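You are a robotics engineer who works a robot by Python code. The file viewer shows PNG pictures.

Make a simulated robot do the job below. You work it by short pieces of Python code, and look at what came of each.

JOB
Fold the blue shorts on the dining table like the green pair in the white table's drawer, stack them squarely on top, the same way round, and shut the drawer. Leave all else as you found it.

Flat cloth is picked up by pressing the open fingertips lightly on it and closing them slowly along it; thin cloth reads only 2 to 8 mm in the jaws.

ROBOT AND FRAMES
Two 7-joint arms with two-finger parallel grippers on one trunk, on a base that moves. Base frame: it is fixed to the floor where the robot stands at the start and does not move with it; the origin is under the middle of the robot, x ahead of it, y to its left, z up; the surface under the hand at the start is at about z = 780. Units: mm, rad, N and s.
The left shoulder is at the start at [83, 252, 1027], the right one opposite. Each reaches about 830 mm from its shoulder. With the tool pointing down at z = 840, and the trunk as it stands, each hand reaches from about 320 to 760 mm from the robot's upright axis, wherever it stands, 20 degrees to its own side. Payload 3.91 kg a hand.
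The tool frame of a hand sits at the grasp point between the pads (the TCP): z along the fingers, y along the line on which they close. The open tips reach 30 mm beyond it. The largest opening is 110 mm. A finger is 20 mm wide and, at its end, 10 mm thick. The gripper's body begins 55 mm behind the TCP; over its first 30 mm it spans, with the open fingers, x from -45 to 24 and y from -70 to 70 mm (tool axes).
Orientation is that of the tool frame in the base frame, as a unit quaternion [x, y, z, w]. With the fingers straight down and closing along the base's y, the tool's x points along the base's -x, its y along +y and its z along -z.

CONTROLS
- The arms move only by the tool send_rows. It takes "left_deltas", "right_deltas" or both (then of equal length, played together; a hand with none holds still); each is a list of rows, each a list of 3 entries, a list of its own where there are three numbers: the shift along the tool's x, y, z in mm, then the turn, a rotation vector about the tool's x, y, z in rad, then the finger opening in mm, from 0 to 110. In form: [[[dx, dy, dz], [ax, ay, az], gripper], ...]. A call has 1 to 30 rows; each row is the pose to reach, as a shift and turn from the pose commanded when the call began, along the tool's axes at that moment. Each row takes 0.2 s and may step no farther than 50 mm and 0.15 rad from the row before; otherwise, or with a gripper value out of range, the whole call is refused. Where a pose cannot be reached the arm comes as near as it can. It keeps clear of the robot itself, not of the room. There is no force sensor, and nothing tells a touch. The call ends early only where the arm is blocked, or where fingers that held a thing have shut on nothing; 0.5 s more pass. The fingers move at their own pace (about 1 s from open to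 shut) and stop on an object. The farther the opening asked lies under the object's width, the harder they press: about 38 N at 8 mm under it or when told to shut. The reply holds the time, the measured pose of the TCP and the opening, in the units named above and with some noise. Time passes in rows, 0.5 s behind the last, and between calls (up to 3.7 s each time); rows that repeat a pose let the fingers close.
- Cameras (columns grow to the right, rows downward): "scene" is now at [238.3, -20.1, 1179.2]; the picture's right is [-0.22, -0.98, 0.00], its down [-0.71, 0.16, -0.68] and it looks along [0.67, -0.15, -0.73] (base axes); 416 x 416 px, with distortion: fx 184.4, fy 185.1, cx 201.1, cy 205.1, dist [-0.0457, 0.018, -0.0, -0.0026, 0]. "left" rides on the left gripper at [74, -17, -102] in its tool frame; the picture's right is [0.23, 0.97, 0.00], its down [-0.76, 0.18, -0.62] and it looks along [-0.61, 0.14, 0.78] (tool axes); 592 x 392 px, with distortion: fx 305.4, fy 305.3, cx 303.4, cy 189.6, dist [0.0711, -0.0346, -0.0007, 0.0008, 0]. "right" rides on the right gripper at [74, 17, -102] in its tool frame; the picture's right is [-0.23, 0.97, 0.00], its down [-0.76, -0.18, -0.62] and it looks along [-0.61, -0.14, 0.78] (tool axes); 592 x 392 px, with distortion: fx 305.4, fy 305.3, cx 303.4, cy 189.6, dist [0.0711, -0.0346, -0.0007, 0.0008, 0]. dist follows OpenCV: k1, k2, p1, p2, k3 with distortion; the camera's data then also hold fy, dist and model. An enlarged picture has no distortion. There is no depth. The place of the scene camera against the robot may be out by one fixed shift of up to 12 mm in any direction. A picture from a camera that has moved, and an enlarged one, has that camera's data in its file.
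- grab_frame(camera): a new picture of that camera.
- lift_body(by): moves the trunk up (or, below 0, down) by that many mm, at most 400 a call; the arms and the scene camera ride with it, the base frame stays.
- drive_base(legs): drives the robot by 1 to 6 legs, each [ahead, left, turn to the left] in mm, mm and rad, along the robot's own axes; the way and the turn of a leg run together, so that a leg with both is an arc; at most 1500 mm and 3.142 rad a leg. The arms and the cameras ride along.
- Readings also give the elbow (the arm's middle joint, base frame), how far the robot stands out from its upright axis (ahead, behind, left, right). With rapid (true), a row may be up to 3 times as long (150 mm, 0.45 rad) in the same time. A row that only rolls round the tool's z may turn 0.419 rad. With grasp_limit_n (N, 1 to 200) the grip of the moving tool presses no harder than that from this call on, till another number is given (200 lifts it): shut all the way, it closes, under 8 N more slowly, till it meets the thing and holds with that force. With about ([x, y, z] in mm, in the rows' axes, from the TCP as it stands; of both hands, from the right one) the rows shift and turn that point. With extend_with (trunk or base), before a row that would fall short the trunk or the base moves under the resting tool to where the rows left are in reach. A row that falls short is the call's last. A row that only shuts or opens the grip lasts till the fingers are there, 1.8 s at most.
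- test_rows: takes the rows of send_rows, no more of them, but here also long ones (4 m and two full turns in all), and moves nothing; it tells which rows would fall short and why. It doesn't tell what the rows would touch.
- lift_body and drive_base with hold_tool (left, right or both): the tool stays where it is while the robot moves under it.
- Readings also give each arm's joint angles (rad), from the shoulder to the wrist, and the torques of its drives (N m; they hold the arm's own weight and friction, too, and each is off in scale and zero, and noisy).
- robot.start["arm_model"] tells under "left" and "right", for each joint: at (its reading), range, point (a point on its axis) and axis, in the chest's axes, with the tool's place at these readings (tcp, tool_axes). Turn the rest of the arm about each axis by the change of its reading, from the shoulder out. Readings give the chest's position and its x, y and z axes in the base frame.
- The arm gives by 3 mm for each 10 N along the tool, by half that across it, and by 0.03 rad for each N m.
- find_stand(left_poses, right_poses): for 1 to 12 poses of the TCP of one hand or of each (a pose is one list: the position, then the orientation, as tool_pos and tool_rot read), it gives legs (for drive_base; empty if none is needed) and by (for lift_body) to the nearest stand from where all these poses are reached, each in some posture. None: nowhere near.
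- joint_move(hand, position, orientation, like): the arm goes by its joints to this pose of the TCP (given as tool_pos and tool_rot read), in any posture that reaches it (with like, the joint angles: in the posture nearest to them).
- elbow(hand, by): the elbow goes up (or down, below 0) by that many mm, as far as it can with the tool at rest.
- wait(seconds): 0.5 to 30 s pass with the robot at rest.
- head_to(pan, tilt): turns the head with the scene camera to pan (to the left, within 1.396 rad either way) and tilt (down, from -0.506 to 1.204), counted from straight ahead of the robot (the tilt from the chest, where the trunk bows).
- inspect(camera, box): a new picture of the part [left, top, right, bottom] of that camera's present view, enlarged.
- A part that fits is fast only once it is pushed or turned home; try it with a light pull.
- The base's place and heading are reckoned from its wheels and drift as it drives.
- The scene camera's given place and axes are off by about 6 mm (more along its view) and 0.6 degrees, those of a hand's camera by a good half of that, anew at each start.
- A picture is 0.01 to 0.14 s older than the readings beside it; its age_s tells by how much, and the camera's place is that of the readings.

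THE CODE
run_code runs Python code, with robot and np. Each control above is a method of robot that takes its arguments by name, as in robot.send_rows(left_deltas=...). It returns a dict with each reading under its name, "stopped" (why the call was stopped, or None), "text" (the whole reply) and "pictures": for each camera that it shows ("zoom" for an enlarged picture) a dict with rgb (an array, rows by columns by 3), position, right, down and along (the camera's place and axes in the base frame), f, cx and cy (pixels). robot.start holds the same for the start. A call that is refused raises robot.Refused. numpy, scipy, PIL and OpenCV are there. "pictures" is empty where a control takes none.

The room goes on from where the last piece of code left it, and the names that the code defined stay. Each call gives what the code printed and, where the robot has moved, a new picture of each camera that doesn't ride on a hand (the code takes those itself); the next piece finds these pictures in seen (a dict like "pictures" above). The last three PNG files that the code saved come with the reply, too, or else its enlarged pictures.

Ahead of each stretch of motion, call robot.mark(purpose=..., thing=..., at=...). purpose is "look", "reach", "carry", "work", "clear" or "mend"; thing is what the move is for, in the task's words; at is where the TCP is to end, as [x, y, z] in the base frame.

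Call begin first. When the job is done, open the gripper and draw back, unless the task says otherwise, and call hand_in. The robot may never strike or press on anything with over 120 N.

Request:
begin()

```text
The code runs in /workdir/runs/start0.
t: 0.0
left_tool_pos: [504.7, 122.7, 860.0]
left_tool_rot: [-0.002, 1.0, 0.001, -0.001]
left_width: 110.0
left_joint angles: [2.096, 0.555, -1.408, 1.813, 1.541, -1.707, 1.255]
left_joint torques: [18.17, 0.36, 7.54, -0.14, 0.04, 0.1, 0.21]
left_elbow: [381.1, 401.7, 1009.9]
right_tool_pos: [536.6, -264.4, 925.9]
right_tool_rot: [0.002, 1.0, -0.002, -0.002]
right_width: 110.0
right_joint angles: [2.367, 0.843, -1.576, 1.719, 1.724, -1.696, 0.888]
right_joint torques: [17.24, -1.86, 8.38, -1.36, -0.05, -0.02, 0.11]
right_elbow: [322.0, -481.0, 1074.0]
trunk travel left (down, up): [-287.0, 227.0]
robot x, y, heading: [1.0, -1.0, 0.001]
stands out: [590.0, 320.0, 470.0, 550.0]
chest position: [66.1, -0.1, 1038.1]
chest axes: [[0.8262, 0.0, -0.5634], [0.0, 1.0, 0.0], [0.5634, 0.0, 0.8262]]
head pan, tilt: [-0.222, 0.82]
at 0 s; pictures: scene
```

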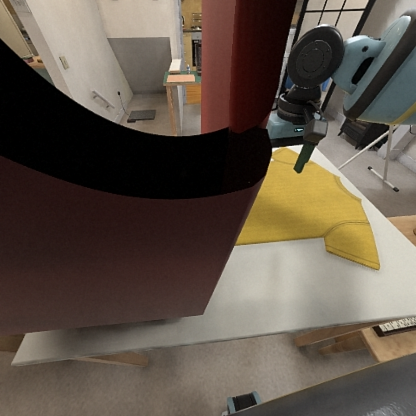

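```python
import pprint
from PIL import Image
s=robot.start
for k,v in s.items():
    if k not in('pictures','text'): print(k, v)
print(s['pictures']['scene'].keys())
def save(p,name,scale=1):
    im=Image.fromarray(p['rgb'])
    if scale!=1: im=im.resize((int(im.width*scale),int(im.height*scale)),Image.LANCZOS)
    im.save(name)
for c in ['scene','left','right']:
    r=robot.grab_frame(camera=c)
    p=r['pictures'][c]
    print({k:v for k,v in p.items() if k!='rgb'})
    save(p,c+'.png',2 if c=='scene' else 1.5)
```

```text
stopped None
t 0.0
left_tool_pos [504.7, 122.7, 860.0]
left_tool_rot [-0.002, 1.0, 0.001, -0.001]
left_width 110.0
left_joint angles [2.096, 0.555, -1.408, 1.813, 1.541, -1.707, 1.255]
left_joint torques [18.17, 0.36, 7.54, -0.14, 0.04, 0.1, 0.21]
left_elbow [381.1, 401.7, 1009.9]
right_tool_pos [536.6, -264.4, 925.9]
right_tool_rot [0.002, 1.0, -0.002, -0.002]
right_width 110.0
right_joint angles [2.367, 0.843, -1.576, 1.719, 1.724, -1.696, 0.888]
right_joint torques [17.24, -1.86, 8.38, -1.36, -0.05, -0.02, 0.11]
right_elbow [322.0, -481.0, 1074.0]
trunk travel left (down, up) [-287.0, 227.0]
robot x, y, heading [1.0, -1.0, 0.001]
stands out [590.0, 320.0, 470.0, 550.0]
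chest position [66.1, -0.1, 1038.1]
chest axes [[0.8262, 0.0, -0.5634], [0.0, 1.0, 0.0], [0.5634, 0.0, 0.8262]]
head pan, tilt [-0.222, 0.82]
arm_model {'left': {'at': [2.09649, 0.55432, -1.40918, 1.81252, 1.54147, -1.70676, 1.25524], 'range': [[-1.15192, 2.96706], [-0.40143, 2.56563], [-2.56563, 2.56563], [0.03491, 2.51327], [-2.86234, 2.86234], [-2.00713, 2.00713], [-3.00197, 3.00197]], 'point': [[20.0, 182.0, 0.0], [20.0, 252.0, 0.0], [93.4, 304.6, 42.6], [275.8, 402.0, 154.0], [317.8, 318.8, 197.4], [355.7, 122.3, 257.2], [386.6, 122.4, 211.7]], 'axis': [[0.0, -1.0, 0.0], [-0.5018, 0.0, 0.865], [-0.7354, -0.5264, -0.4266], [0.5685, -0.1368, -0.8112], [-0.1819, 0.9408, -0.2861], [-0.7853, -0.3141, -0.5335], [-0.5617, -0.0011, 0.8274]], 'slides': [False, False, False, False, False, False, False], 'tcp': [462.5, 122.5, 100.0], 'tool_axes': [[-0.8274, -0.0038, -0.5617], [-0.0038, 1.0, -0.0013], [0.5617, 0.0011, -0.8274]]}, 'right': {'at': [2.36684, 0.84352, -1.57568, 1.71967, 1.72369, -1.69663, 0.88802], 'range': [[-1.15192, 2.96706], [-0.40143, 2.56563], [-2.56563, 2.56563], [0.03491, 2.51327], [-2.86234, 2.86234], [-2.00713, 2.00713], [-3.00197, 3.00197]], 'point': [[20.0, -182.0, 0.0], [20.0, -252.0, 0.0], [66.4, -326.6, 47.4], [190.6, -480.7, 174.0], [251.1, -424.3, 235.1], [345.3, -263.8, 330.0], [376.1, -264.0, 284.4]], 'axis': [[0.0, -1.0, 0.0], [0.7146, 0.0, -0.6996], [0.4651, -0.747, 0.4751], [-0.7121, 0.0032, 0.7021], [0.4512, 0.7683, 0.4541], [0.6401, -0.6332, 0.4352], [0.5603, -0.0029, -0.8283]], 'slides': [False, False, False, False, False, False, False], 'tcp': [451.8, -264.4, 172.6], 'tool_axes': [[-0.8283, 0.0028, -0.5603], [0.004, 1.0, -0.0008], [0.5603, -0.0029, -0.8283]]}}
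dict_keys(['position', 'right', 'down', 'along', 'f', 'cx', 'cy', 'fy', 'dist', 'model', 'age_s', 'rgb'])
{'position': array([ 238.3,  -20.1, 1179.2]), 'right': array([-0.2191, -0.9757,  0.    ]), 'down': array([-0.7134,  0.1602, -0.6822]), 'along': array([ 0.6656, -0.1494, -0.7312]), 'f': 184.4, 'cx': 201.1, 'cy': 205.1, 'fy': 185.1, 'dist': array([-0.0457,  0.018 , -0.    , -0.0026,  0.    ]), 'model': 'radial', 'age_s': 0.027}
{'position': array([430.7, 104.7, 961.9]), 'right': array([-2.307e-01,  9.731e-01,  6.000e-04]), 'down': array([0.7625, 0.1804, 0.6213]), 'along': array([ 0.6045,  0.1438, -0.7835]), 'f': 305.4, 'cx': 303.4, 'cy': 189.6, 'fy': 305.3, 'dist': array([ 0.0711, -0.0346, -0.0007,  0.0008,  0.    ]), 'model': 'radial', 'age_s': 0.043}
{'position': array([ 464.4, -246.4, 1028. ]), 'right': array([ 0.2304,  0.9731, -0.0049]), 'down': array([ 0.7635, -0.1777,  0.6208]), 'along': array([ 0.6033, -0.1468, -0.7839]), 'f': 305.4, 'cx': 303.4, 'cy': 189.6, 'fy': 305.3, 'dist': array([ 0.0711, -0.0346, -0.0007,  0.0008,  0.    ]), 'model': 'radial', 'age_s': 0.029}
at 0 s; pictures: scene.png, left.png, right.png
```

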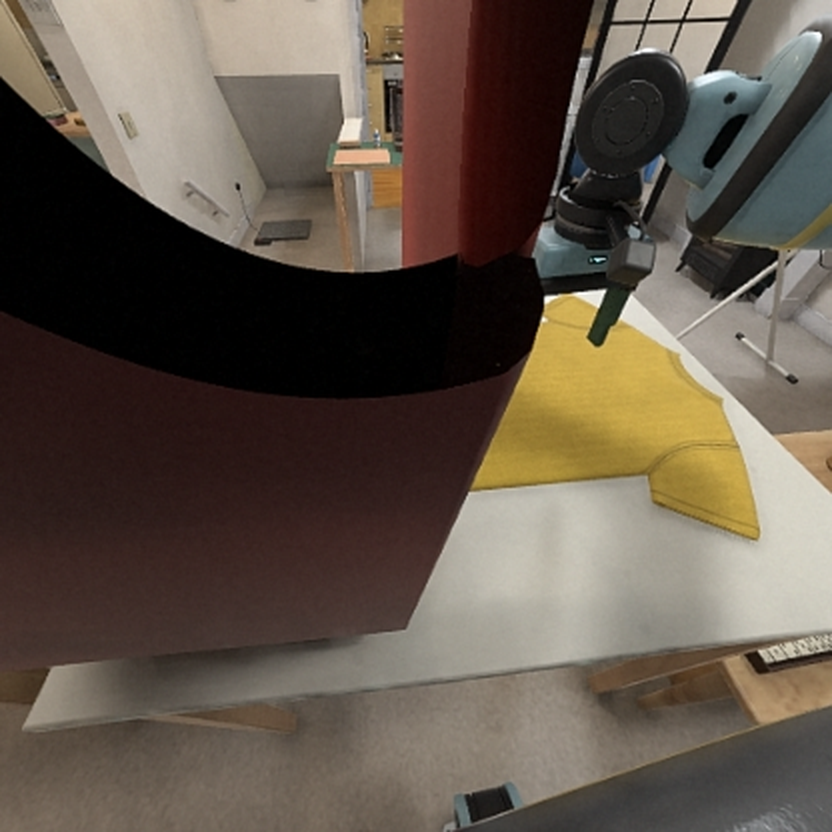

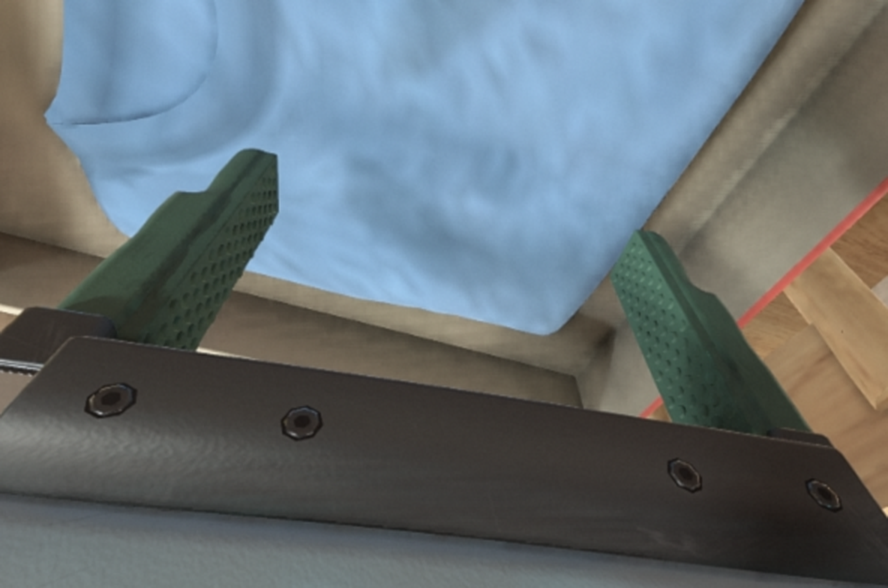

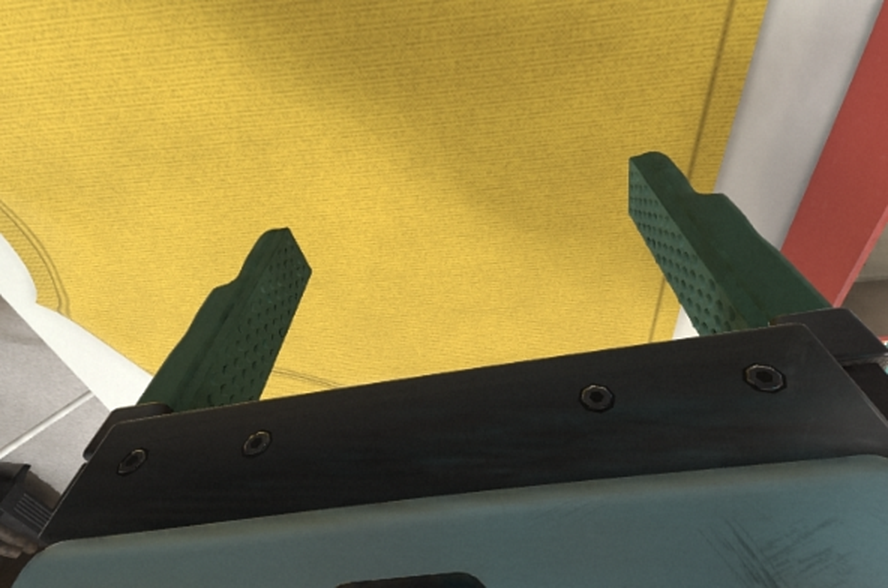

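```python
import cv2
r=robot.grab_frame(camera='scene'); p=r['pictures']['scene']
g=(255*(p['rgb']/255.)**0.45).astype(np.uint8)
Image.fromarray(g).resize((1040,1040),Image.LANCZOS).save('a.png')
r=robot.inspect(camera='scene',box=[140,60,340,260]); z=r['pictures']['zoom']
print({k:v for k,v in z.items() if k!='rgb'}, z['rgb'].shape)
g=(255*(z['rgb']/255.)**0.5).astype(np.uint8)
Image.fromarray(g).save('b.png')
r=robot.inspect(camera='scene',box=[0,230,220,416]); z=r['pictures']['zoom']
g=(255*(z['rgb']/255.)**0.6).astype(np.uint8)
Image.fromarray(g).save('c.png')
```

```text
{'position': array([ 238.3,  -20.1, 1179.2]), 'right': array([-0.2191, -0.9757,  0.    ]), 'down': array([-0.7134,  0.1602, -0.6822]), 'along': array([ 0.6656, -0.1494, -0.7312]), 'f': 371.6, 'cx': 125.1, 'cy': 301.9, 'age_s': 0.027} (416, 416, 3)
at 0 s; pictures: a.png, b.png, c.png
```

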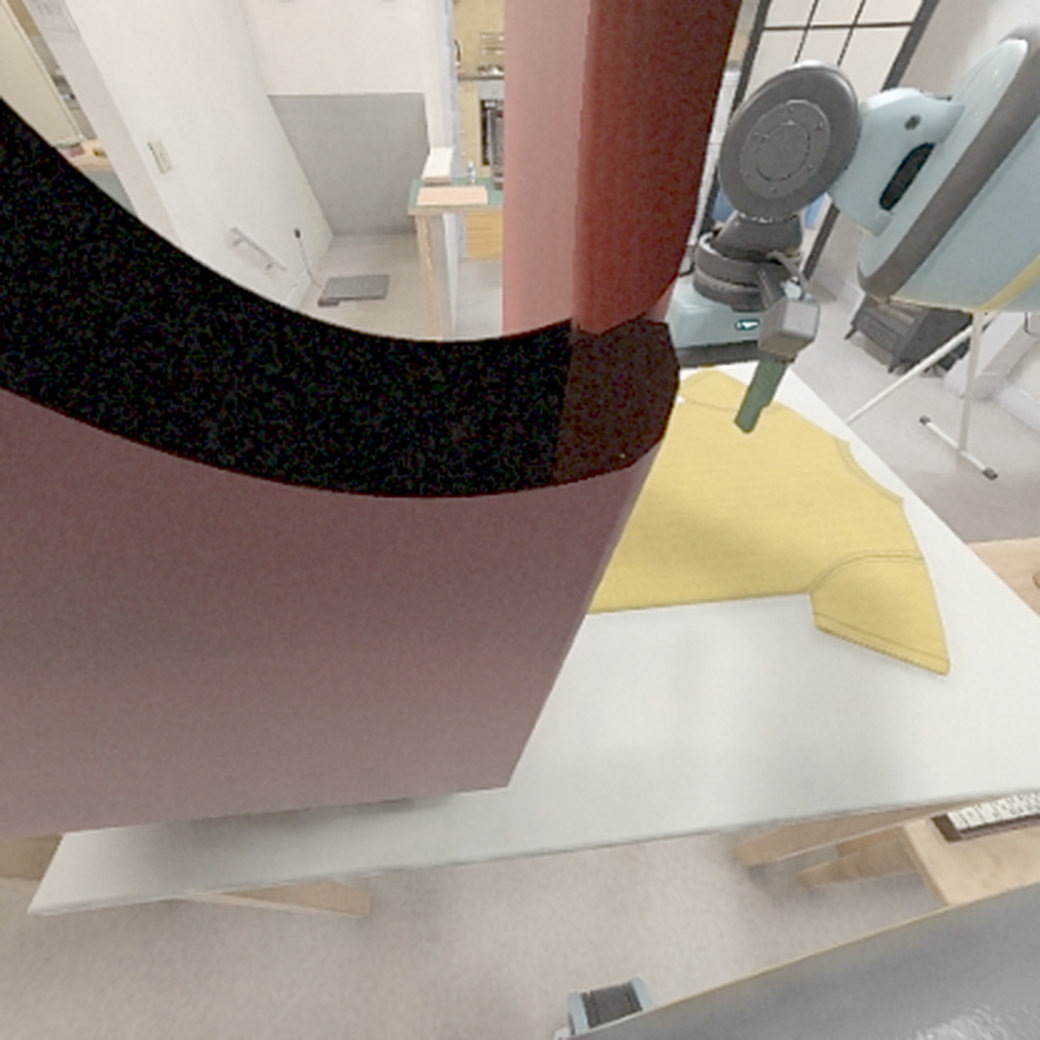

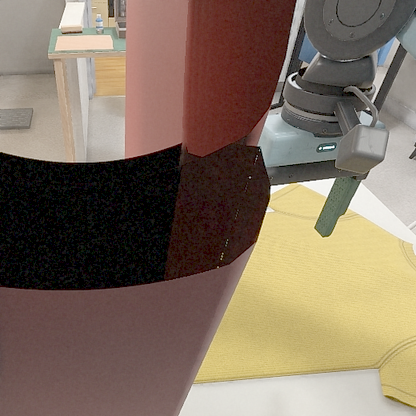

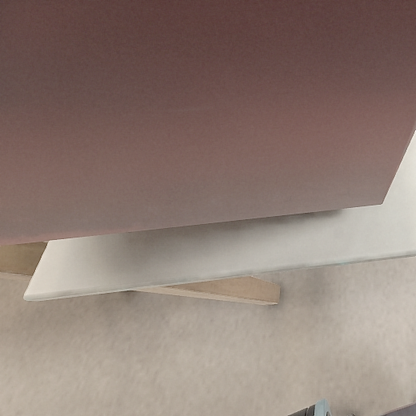

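```python
from scipy.spatial.transform import Rotation as Rot
def proj(p,P):
    P=np.asarray(P,float); d=P-p['position']
    z=d@p['along']; x=d@p['right']/z; y=d@p['down']/z
    r2=x*x+y*y
    if 'dist' in p and p['dist'] is not None:
        k1,k2,p1,p2,k3=p['dist']
        f=1+k1*r2+k2*r2**2+k3*r2**3
        x,y=x*f+2*p1*x*y+p2*(r2+2*x*x), y*f+p1*(r2+2*y*y)+2*p2*x*y
    u=p['f']*x+p['cx']; v=p.get('fy',p['f'])*y+p['cy']
    bad=(z<=1)|(r2>3.2)
    return np.stack([np.where(bad,-1e4,u),np.where(bad,-1e4,v)],-1)
def ray(p,uv):
    K=np.array([[p['f'],0,p['cx']],[0,p.get('fy',p['f']),p['cy']],[0,0,1.]])
    D=np.array(p['dist'],float) if p.get('dist') is not None else np.zeros(5)
    n=cv2.undistortPointsIter(np.array([[uv]],float),K,D,None,None,(3,50,1e-9))[0,0]
    d=p['along']+n[0]*p['right']+n[1]*p['down']; return d/np.linalg.norm(d)
def onz(p,uv,z):
    d=ray(p,uv); return p['position']+d*(z-p['position'][2])/d[2]
def tri(obs):
    A=np.zeros((3,3));b=np.zeros(3)
    for p,uv in obs:
        d=ray(p,uv);M=np.eye(3)-np.outer(d,d);A+=M;b+=M@p['position']
    X=np.linalg.solve(A,b)
    return X,[float(np.linalg.norm(np.cross(X-p['position'],ray(p,uv)))) for p,uv in obs]
def top(p,z,x0,x1,y0,y1,s=1.0,grid=100):
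    # up = +x, left = +y
    xs=np.arange(x1,x0,-1/s); ys=np.arange(y1,y0,-1/s)
    X,Y=np.meshgrid(xs,ys,indexing='ij')
    uv=proj(p,np.stack([X,Y,np.full_like(X,z)],-1)).astype(np.float32)
    im=cv2.remap(p['rgb'],uv[...,0],uv[...,1],cv2.INTER_CUBIC)
    im=np.ascontiguousarray(im)
    if grid:
        for x in np.arange(np.ceil(x0/grid)*grid,x1,grid):
            r=int((x1-x)*s); cv2.putText(im,str(int(x)),(2,r-2),0,0.4,(255,0,255),1)
            for y in np.arange(np.ceil(y0/grid)*grid,y1,grid):
                c=int((y1-y)*s); cv2.drawMarker(im,(c,r),(255,0,255),cv2.MARKER_CROSS,7,1)
        for y in np.arange(np.ceil(y0/grid)*grid,y1,grid):
            c=int((y1-y)*s); cv2.putText(im,str(int(y)),(c-10,12),0,0.4,(255,0,255),1)
    return im
P0={c:robot.grab_frame(camera=c)['pictures'][c] for c in ['scene','left','right']}
for c in P0:
    Image.fromarray(top(P0[c],780,150,1100,-750,550,0.8)).save('t_'+c+'.png')
```

```text
at 0 s; pictures: t_scene.png, t_left.png, t_right.png
```

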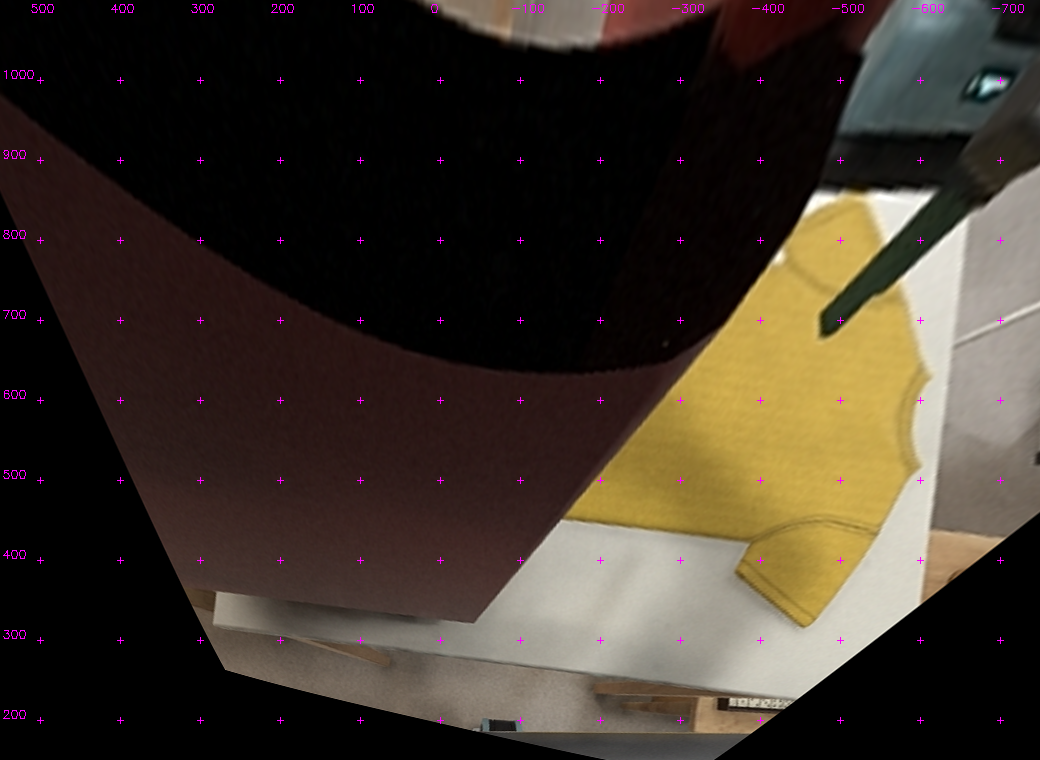

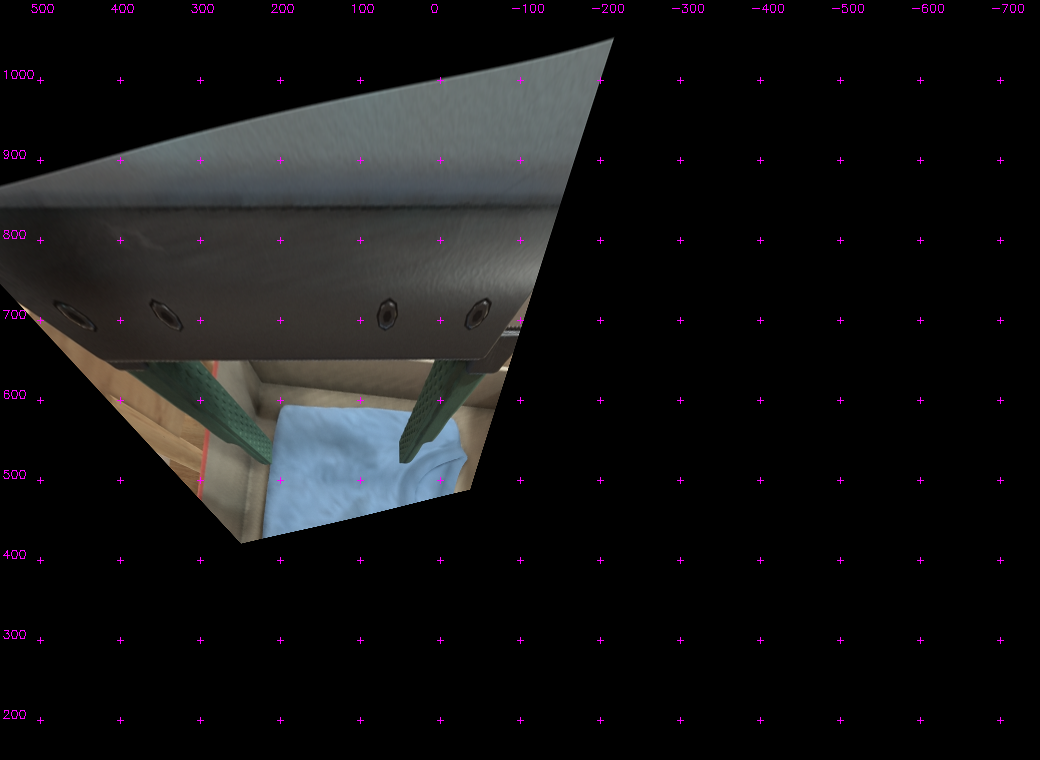

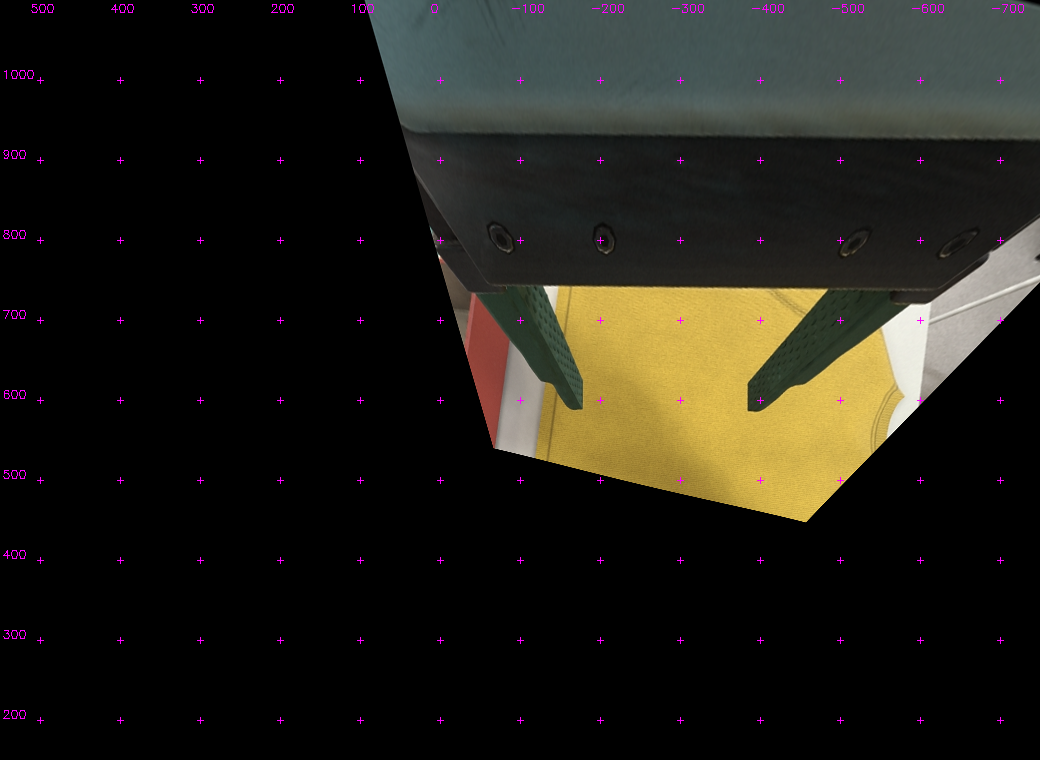

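```python
p=P0['scene']
def S(u,v): return ((u+0.5)/2.5-0.5,(v+0.5)/2.5-0.5)
def planefit(p,pts):
    R=np.array([ray(p,q) for q in pts]); n=np.linalg.svd(R)[2][-1]; return n,R@n
n1,e=planefit(p,[S(510,785),S(590,612),S(640,490)]);print('right edge plane',n1,e)
n2,e=planefit(p,[S(0,838),S(250,812),S(510,785)]);print('bottom edge plane',n2,e)
h=np.cross(n2,[0,0,1]);h/=np.linalg.norm(h);print('hinge',h)
d=np.cross(n1,h);d/=np.linalg.norm(d);print('lid dir',d)
n3,e=planefit(p,[S(503,0),S(503,170),S(503,333)]);print('flap edge plane',n3,e)
d3=np.cross(n3,h);d3/=np.linalg.norm(d3);print('flap dir',d3)
for name,pts in [('outer',[(0,387),(100,430),(200,465),(300,487),(440,497),(550,485)]),('inner',[(0,97),(100,190),(200,272),(300,320),(440,342),(560,322)])]:
    R=np.array([ray(p,S(*q)) for q in pts]); a=np.linalg.lstsq(R,np.ones(len(R)),rcond=None)[0]
    print(name,a/np.linalg.norm(a),'cos',1/np.linalg.norm(a),R@a-1)
for z in (780,800,820,840,860,880,900):
    print(z,onz(p,S(510,785),z).round(),onz(p,S(0,838),z).round(),'table corner',onz(p,S(28,912),z).round())
# table height from the collar seen by two cameras
print(tri([(p,S(848,442)),(P0['right'],(37/1.5,303/1.5))]))
```

```text
right edge plane [0.63626331 0.76679113 0.08485495] [ 0.00165159 -0.00362988  0.00216941]
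bottom edge plane [ 0.96987529 -0.12376811  0.20981747] [ 0.00068132 -0.00106319  0.00045807]
hinge [-0.12658583 -0.99195566  0.        ]
lid dir [ 0.15565019 -0.01986289 -0.98761252]
flap edge plane [-0.22033347 -0.97541434 -0.0044747 ] [ 1.18356286e-04 -2.00954128e-04  8.83430821e-05]
flap dir [-0.04662864  0.00595039  0.99889457]
outer [ 0.98094416 -0.11339387  0.15776684] cos 0.5913442407415571 [ 0.00103485 -0.00018126 -0.00231843  0.00077427  0.00167935 -0.00099967]
inner [ 0.98505671 -0.10486181  0.13662824] cos 0.8237470534244342 [ 0.00025003  0.00214109 -0.00360432 -0.00091498  0.00414484 -0.00205655]
780 [322. -44. 780.] [369. 323. 780.] table corner [319. 283. 780.]
800 [318. -43. 800.] [362. 306. 800.] table corner [315. 268. 800.]
820 [313. -42. 820.] [356. 288. 820.] table corner [311. 253. 820.]
840 [309. -41. 840.] [349. 271. 840.] table corner [307. 238. 840.]
860 [305. -39. 860.] [343. 254. 860.] table corner [303. 223. 860.]
880 [301. -38. 880.] [336. 237. 880.] table corner [299. 207. 880.]
900 [297. -37. 900.] [330. 220. 900.] table corner [295. 192. 900.]
(array([ 582.08653323, -533.12281977,  824.20229188]), [7.908385688574353, 7.908385688574315])
at 0 s; pictures: none, as the robot has not moved
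```

```python
r=robot.inspect(camera='left',box=[392,60,592,340]); save(r['pictures']['zoom'],'a.png',1.6)
r=robot.inspect(camera='left',box=[0,100,260,280]); save(r['pictures']['zoom'],'b.png',1.6)
r=robot.inspect(camera='scene',box=[0,300,80,380]); z=r['pictures']['zoom']
Image.fromarray((255*(z['rgb']/255.)**0.6).astype(np.uint8)).save('c.png')
def tool(r,h): return np.array(r[h+'_tool_pos'],float),Rot.from_quat(r[h+'_tool_rot'])
last=robot.start
pos,R=tool(last,'left')
rows=[[list(R.inv().apply(np.array(d,float))),[0,0,0],110] for d in [(10,0,45),(20,10,90),(30,50,110),(35,95,120),(35,140,120),(30,185,120),(20,230,120),(5,275,120),(-15,315,120)]]
t=robot.test_rows(left_deltas=rows); print(t['text'])
```

```text
every row is in reach
at 0 s; pictures: scene, a.png, b.png, c.png
```

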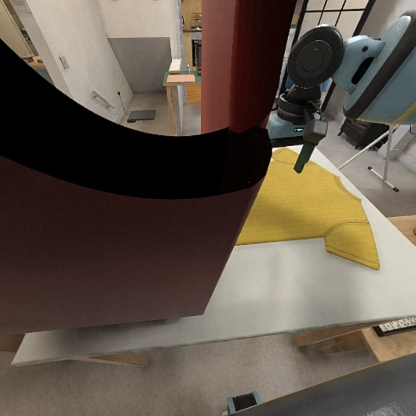

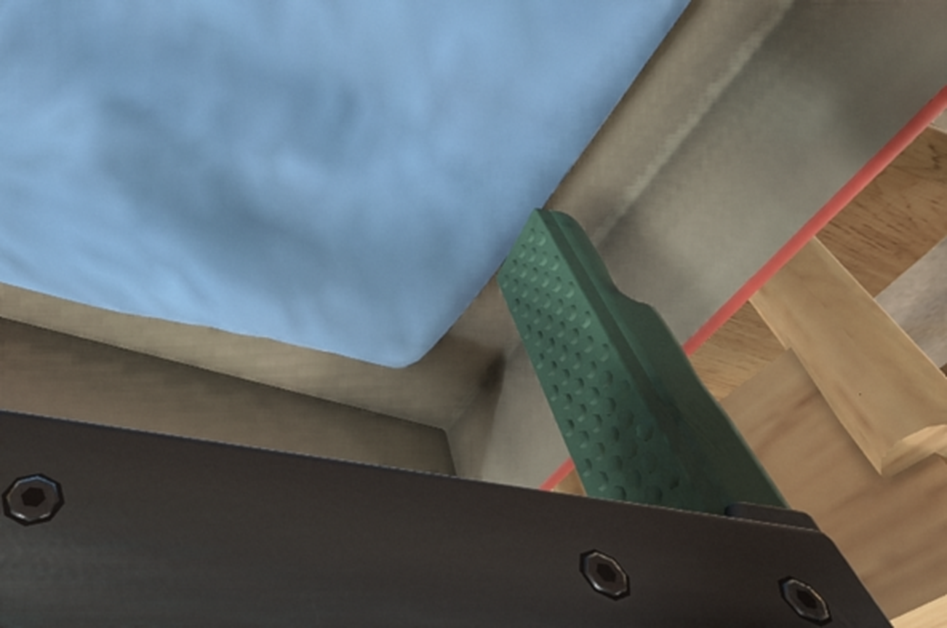

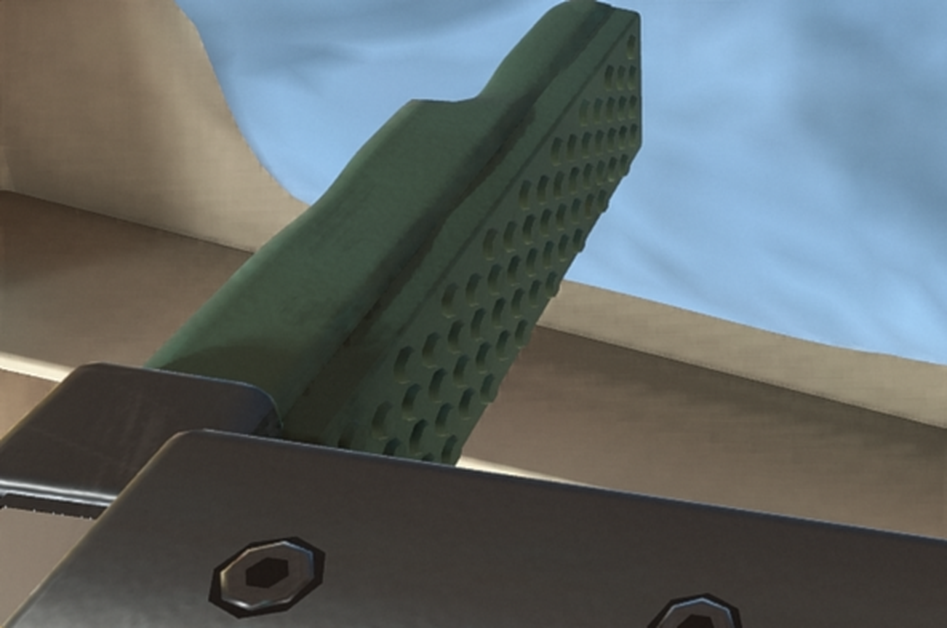

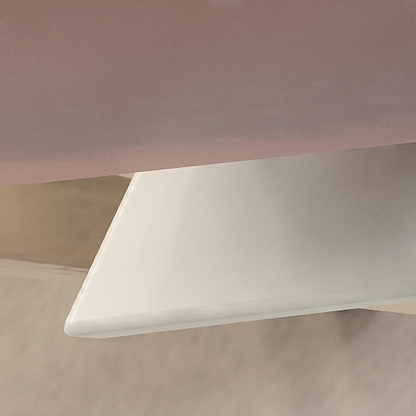

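```python
def upd(r):
    global last
    last=r; return r
def show(r,keys=('left_tool_pos','left_tool_rot','left_width','left_elbow','right_tool_pos','right_tool_rot','right_width','right_elbow','robot x, y, heading','chest position','stands out','head pan, tilt','stopped')):
    print('; '.join(f"{k}: {r.get(k)}" for k in keys if k in r))
robot.mark(purpose='clear',thing='left hand out of the open red case',at=[525,223,1000])
pos,R=tool(last,'left')
rows=[[list(R.inv().apply(np.array(d,float))),[0,0,0],110] for d in [(3,5,20),(8,18,50),(13,38,80),(17,60,108),(19,82,128),(20,100,140)]]
r=upd(robot.send_rows(left_deltas=rows)); print(r['text'])
print(r['pictures'].keys())
pl=robot.grab_frame(camera='left')['pictures']['left']; save(pl,'a.png',1.5)
```

```text
t: 1.8
left_tool_pos: [524.7, 222.1, 999.8]
left_tool_rot: [-0.003, 1.0, 0.001, -0.001]
left_width: 110.0
left_joint angles: [2.457, 0.735, -1.482, 1.681, 1.822, -1.826, 0.993]
left_joint torques: [17.47, -1.25, 7.0, -1.86, -0.04, 0.05, 0.22]
left_elbow: [338.2, 452.9, 1106.1]
right_tool_pos: [536.7, -264.6, 925.6]
right_tool_rot: [0.002, 1.0, -0.002, -0.002]
right_width: 110.0
right_joint angles: [2.368, 0.843, -1.581, 1.719, 1.724, -1.693, 0.888]
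right_joint torques: [16.65, -1.78, 8.56, -1.19, -0.02, -0.04, 0.07]
right_elbow: [322.2, -481.0, 1075.0]
left joints allow a turn about the tool's z of: [4.014, -2.094]
trunk travel left (down, up): [-287.0, 227.0]
robot x, y, heading: [1.0, -1.0, 0.001]
stands out: [590.0, 320.0, 520.0, 550.0]
chest position: [66.4, -0.3, 1038.5]
chest axes: [[0.8266, 0.0001, -0.5629], [0.0, 1.0, 0.0002], [0.5629, -0.0002, 0.8266]]
head pan, tilt: [-0.222, 0.82]
dict_keys([])
at 2 s; pictures: scene, a.png
```

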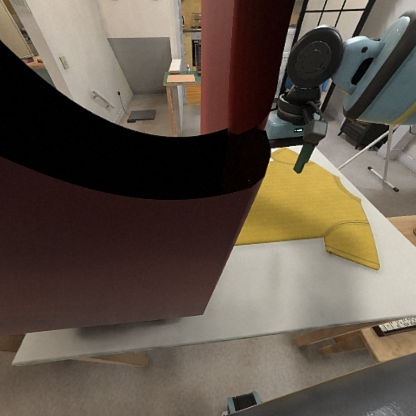

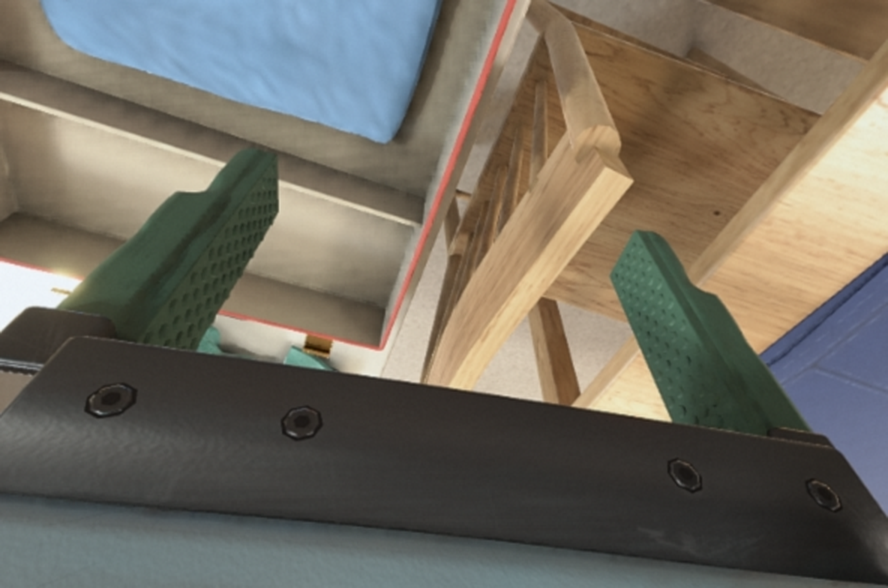

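```python
print(tri([(P0['left'],(878/1.5,408/1.5)),(pl,(632/1.5,180/1.5))]))
print('cloth corner',tri([(P0['left'],(555/1.5,332/1.5)),(pl,(390/1.5,142/1.5))]))
print('divider floor',tri([(P0['left'],(577/1.5,375/1.5)),(pl,(423/1.5,197/1.5))]))
for z in (810,830,850): print(z,[onz(pl,np.array(q)/1.5,z).round() for q in [(510,5),(385,348),(0,258)]])
```

```text
(array([561.00517579, 346.6064416 , 820.69070679]), [5.798015101483913, 5.798015101483986])
cloth corner (array([575.30076979, 189.6041129 , 798.21869417]), [0.4136786160292736, 0.41367861602918876])
divider floor (array([615.66408898, 219.84191637, 786.67718463]), [1.1479517111570534, 1.1479517111570594])
810 [array([482., 242., 810.]), array([762., 213., 810.]), array([730., -80., 810.])]
830 [array([480., 240., 830.]), array([741., 213., 830.]), array([711., -61., 830.])]
850 [array([477., 237., 850.]), array([719., 212., 850.]), array([692., -41., 850.])]
at 2 s; pictures: none, as the robot has not moved
```

```python
def line_rows(h,target,Rt=None,grip=None,n=None,step=40,astep=0.12,via=None,ease=True,r=None):
    r=r or last
    pos,R=cmd[h] if h in cmd else tool(r,h)
    target=np.array(target,float)
    Rt=Rt if Rt is not None else R
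    rv=(R.inv()*Rt).as_rotvec()
    L=np.linalg.norm(target-pos)
    if n is None: n=int(max(2,np.ceil(max(L/step,np.linalg.norm(rv)/astep)*(1.25 if ease else 1))))
    g=grip if grip is not None else 110
    rows=[]
    for i in range(1,n+1):
        s=i/n
        if ease: s=0.6*s+0.4*(3*s*s-2*s**3)
        rows.append([list(R.inv().apply((target-pos)*s)),list(rv*s),g])
    return rows
cmd={}
robot.mark(purpose='clear',thing='left hand past the lid of the red case',at=[490,430,1010])
r=upd(robot.send_rows(left_deltas=line_rows('left',[490,430,1010]))); show(r)
pl2=robot.grab_frame(camera='left')['pictures']['left']; save(pl2,'a.png',1.5)
```

```text
left_tool_pos: [490.3, 431.0, 1010.1]; left_tool_rot: [-0.002, 1.0, 0.0, -0.002]; left_width: 110.0; left_elbow: [230.9, 547.1, 1080.2]; right_tool_pos: [536.6, -264.5, 925.8]; right_tool_rot: [0.002, 1.0, -0.002, -0.002]; right_width: 110.0; right_elbow: [322.2, -481.0, 1075.0]; robot x, y, heading: [1.0, -1.0, 0.001]; chest position: [66.2, 0.2, 1038.0]; stands out: [590.0, 320.0, 610.0, 550.0]; head pan, tilt: [-0.222, 0.82]; stopped: None
at 4 s; pictures: scene, a.png
```

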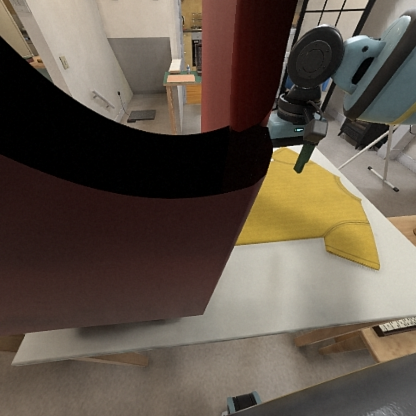

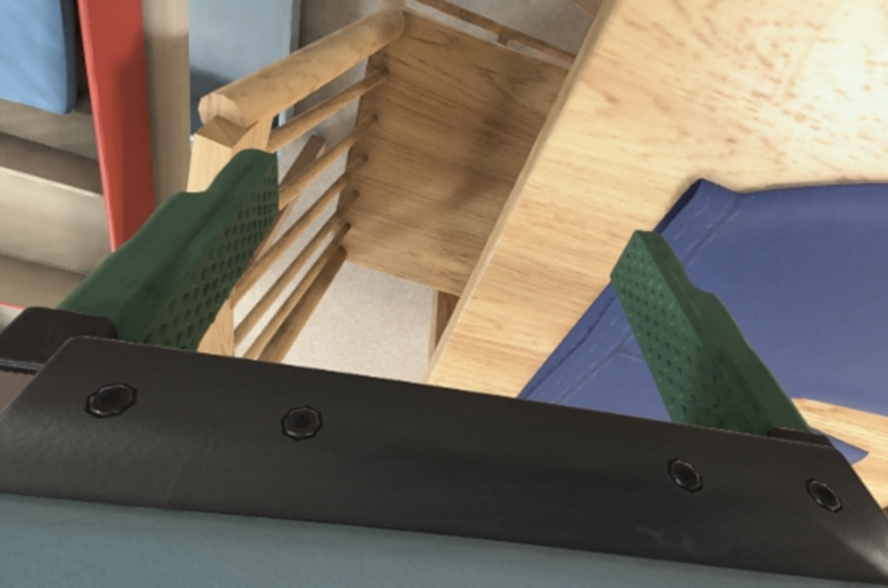

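```python
robot.mark(purpose='look',thing='the dining table and the white table',at=[340,430,1010])
r=upd(robot.drive_base(legs=[[-150,0,0]])); show(r); print(r['pictures'].keys())
views=[]
def snap(c='scene',name=None,scale=None):
    p=robot.grab_frame(camera=c)['pictures'][c]; views.append(p)
    if name: save(p,name,scale or (2.2 if c=='scene' else 1.5))
    return p
s1=snap('scene','a.png'); l1=snap('left','b.png')
```

```text
left_tool_pos: [342.9, 429.5, 1009.9]; left_tool_rot: [0.0, 1.0, 0.001, -0.002]; left_width: 110.0; left_elbow: [85.0, 545.8, 1079.2]; right_tool_pos: [386.8, -265.8, 926.3]; right_tool_rot: [0.004, 1.0, -0.002, -0.002]; right_width: 110.0; right_elbow: [171.0, -480.8, 1074.9]; robot x, y, heading: [-151.9, 0.9, -0.008]; chest position: [-82.8, 0.3, 1037.9]; stands out: [590.0, 320.0, 610.0, 550.0]; head pan, tilt: [-0.222, 0.82]; stopped: None
dict_keys([])
at 5 s; pictures: scene, a.png, b.png
```

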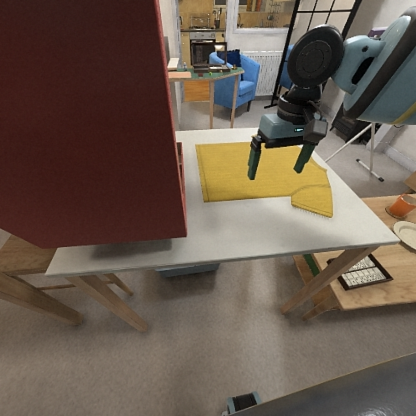

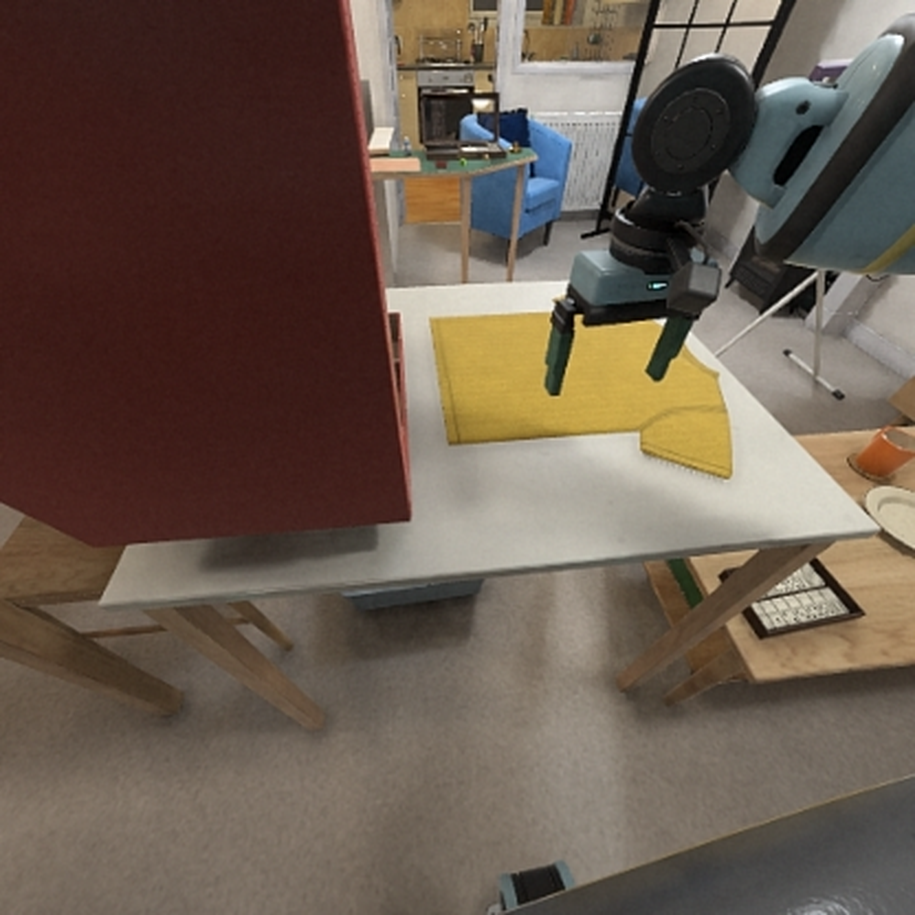

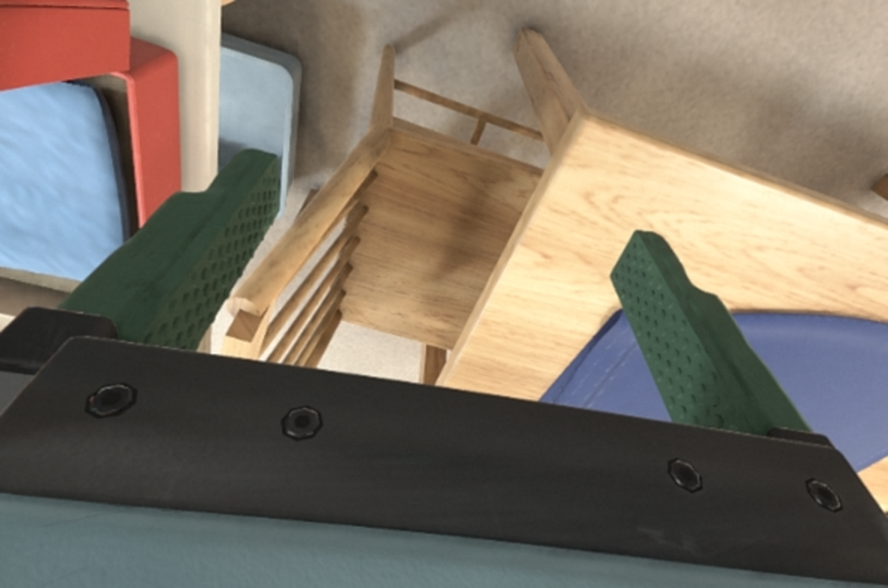

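```python
r=upd(robot.head_to(pan=1.3,tilt=0.55)); show(r)
s2=snap('scene','a.png')
```

```text
left_tool_pos: [342.9, 429.5, 1009.6]; left_tool_rot: [0.0, 1.0, 0.001, -0.002]; left_width: 110.0; left_elbow: [85.0, 545.8, 1079.2]; right_tool_pos: [386.8, -265.8, 926.0]; right_tool_rot: [0.004, 1.0, -0.002, -0.002]; right_width: 110.0; right_elbow: [171.0, -480.8, 1074.9]; robot x, y, heading: [-152.4, 0.9, -0.008]; chest position: [-82.8, 0.3, 1037.9]; stands out: [590.0, 320.0, 610.0, 550.0]; head pan, tilt: [1.3, 0.55]; stopped: None
at 7 s; pictures: scene, a.png
```

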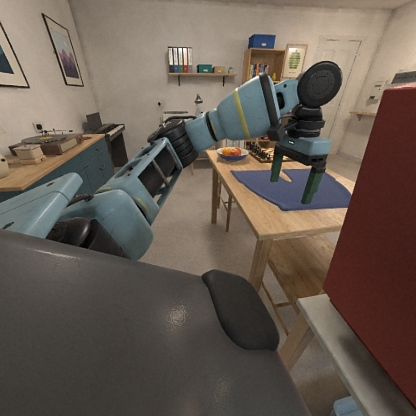

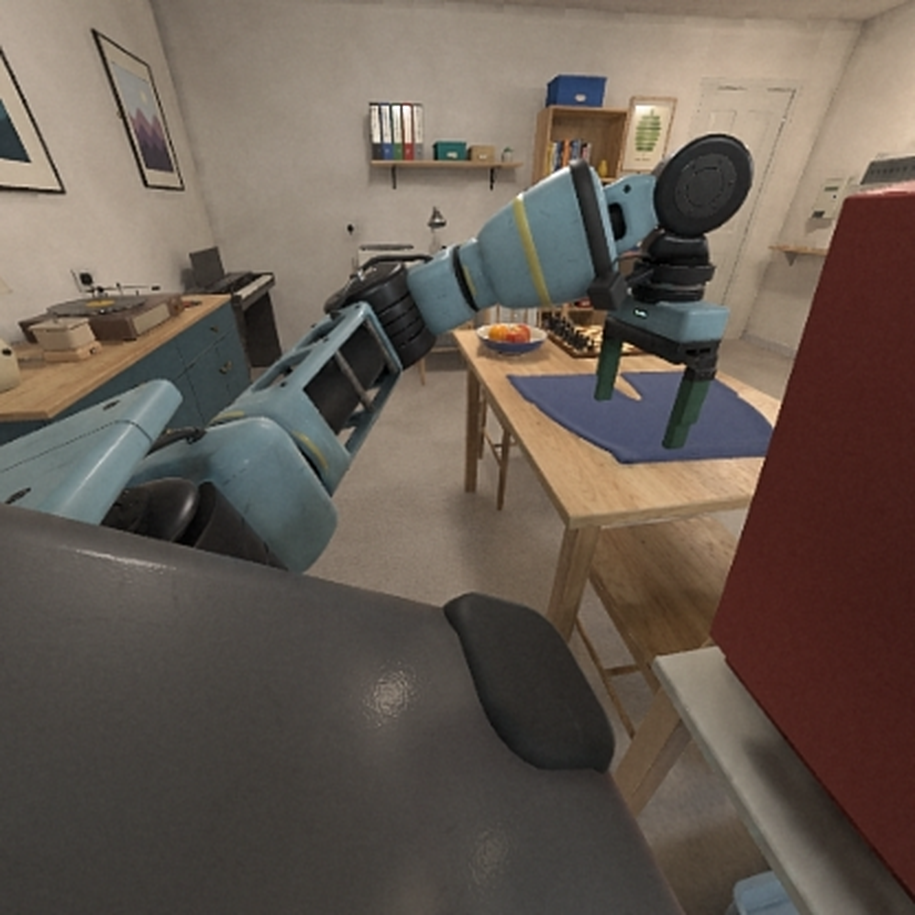

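```python
def zoom(c,box,name=None,scale=2,gamma=1):
    z=robot.inspect(camera=c,box=box)['pictures']['zoom']; views.append(z)
    if name:
        im=Image.fromarray((255*(z['rgb']/255.)**gamma).astype(np.uint8)); im.resize((int(im.width*scale),int(im.height*scale)),Image.LANCZOS).save(name)
    return z
z1=zoom('scene',[130,80,240,190],'a.png')
z2=zoom('scene',[200,110,360,270],'b.png')
r=upd(robot.head_to(pan=-1.3,tilt=0.55))
s3=snap('scene','c.png')
```

```text
at 10 s; pictures: scene, a.png, b.png, c.png
```

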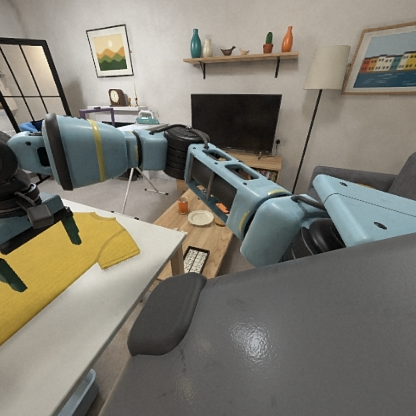

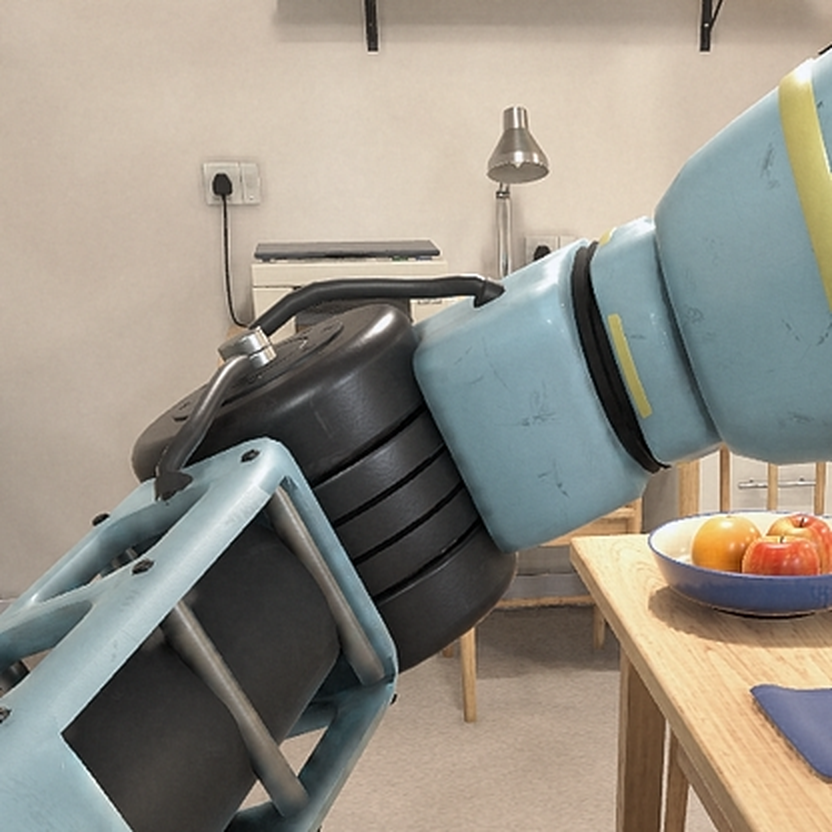

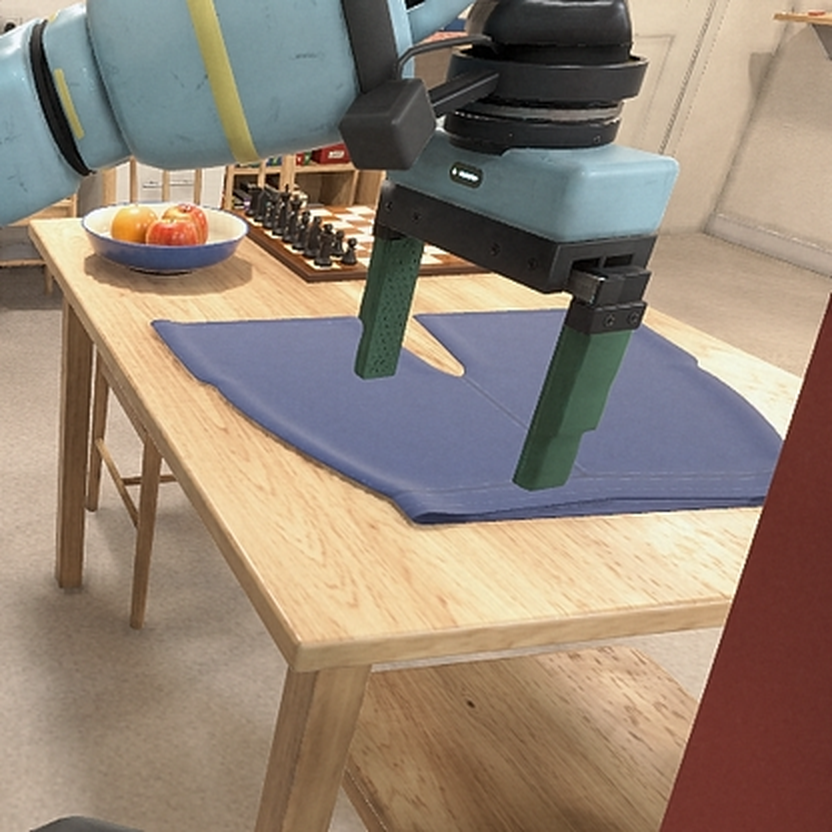

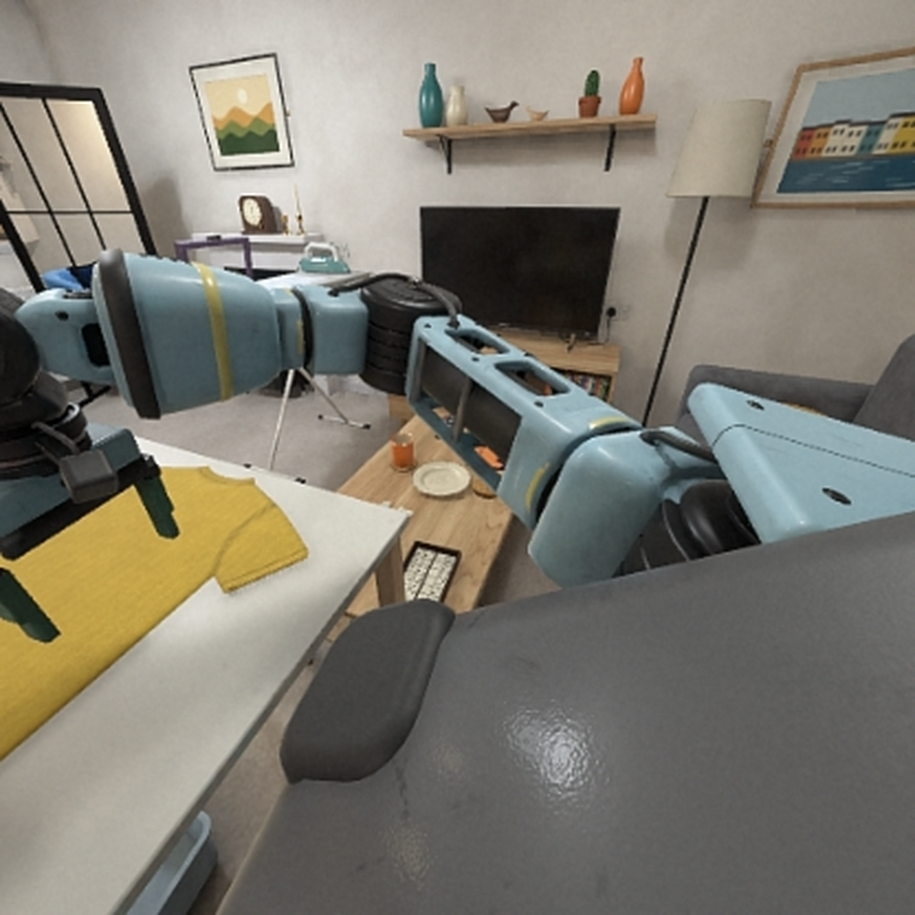

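```python
Image.fromarray(pl['rgb'][170:290,60:300]).resize((960,480),Image.LANCZOS).save('a.png')
def mosaic(ps,z,x0,x1,y0,y1,s,grid):
    out=None;best=None
    xs=np.arange(x1,x0,-1/s); ys=np.arange(y1,y0,-1/s)
    X,Y=np.meshgrid(xs,ys,indexing='ij'); Pn=np.stack([X,Y,np.full_like(X,z)],-1)
    for p in ps:
        im=top(p,z,x0,x1,y0,y1,s,grid); uv=proj(p,Pn); H,W=p['rgb'].shape[:2]
        sc=np.minimum(np.minimum(uv[...,0],W-uv[...,0]),np.minimum(uv[...,1],H-uv[...,1]))
        if out is None: out=im;best=sc
        else:
            m=sc>best; out[m]=im[m]; best=np.maximum(best,sc)
    return out
Image.fromarray(mosaic([s1,s2,s3],0,-1500,3000,-3000,3500,0.17,500)).save('b.png')
Image.fromarray(mosaic([s1,s2,s3],760,-1200,1800,-1500,2700,0.26,200)).save('c.png')
```

```text
at 10 s; pictures: a.png, b.png, c.png
```

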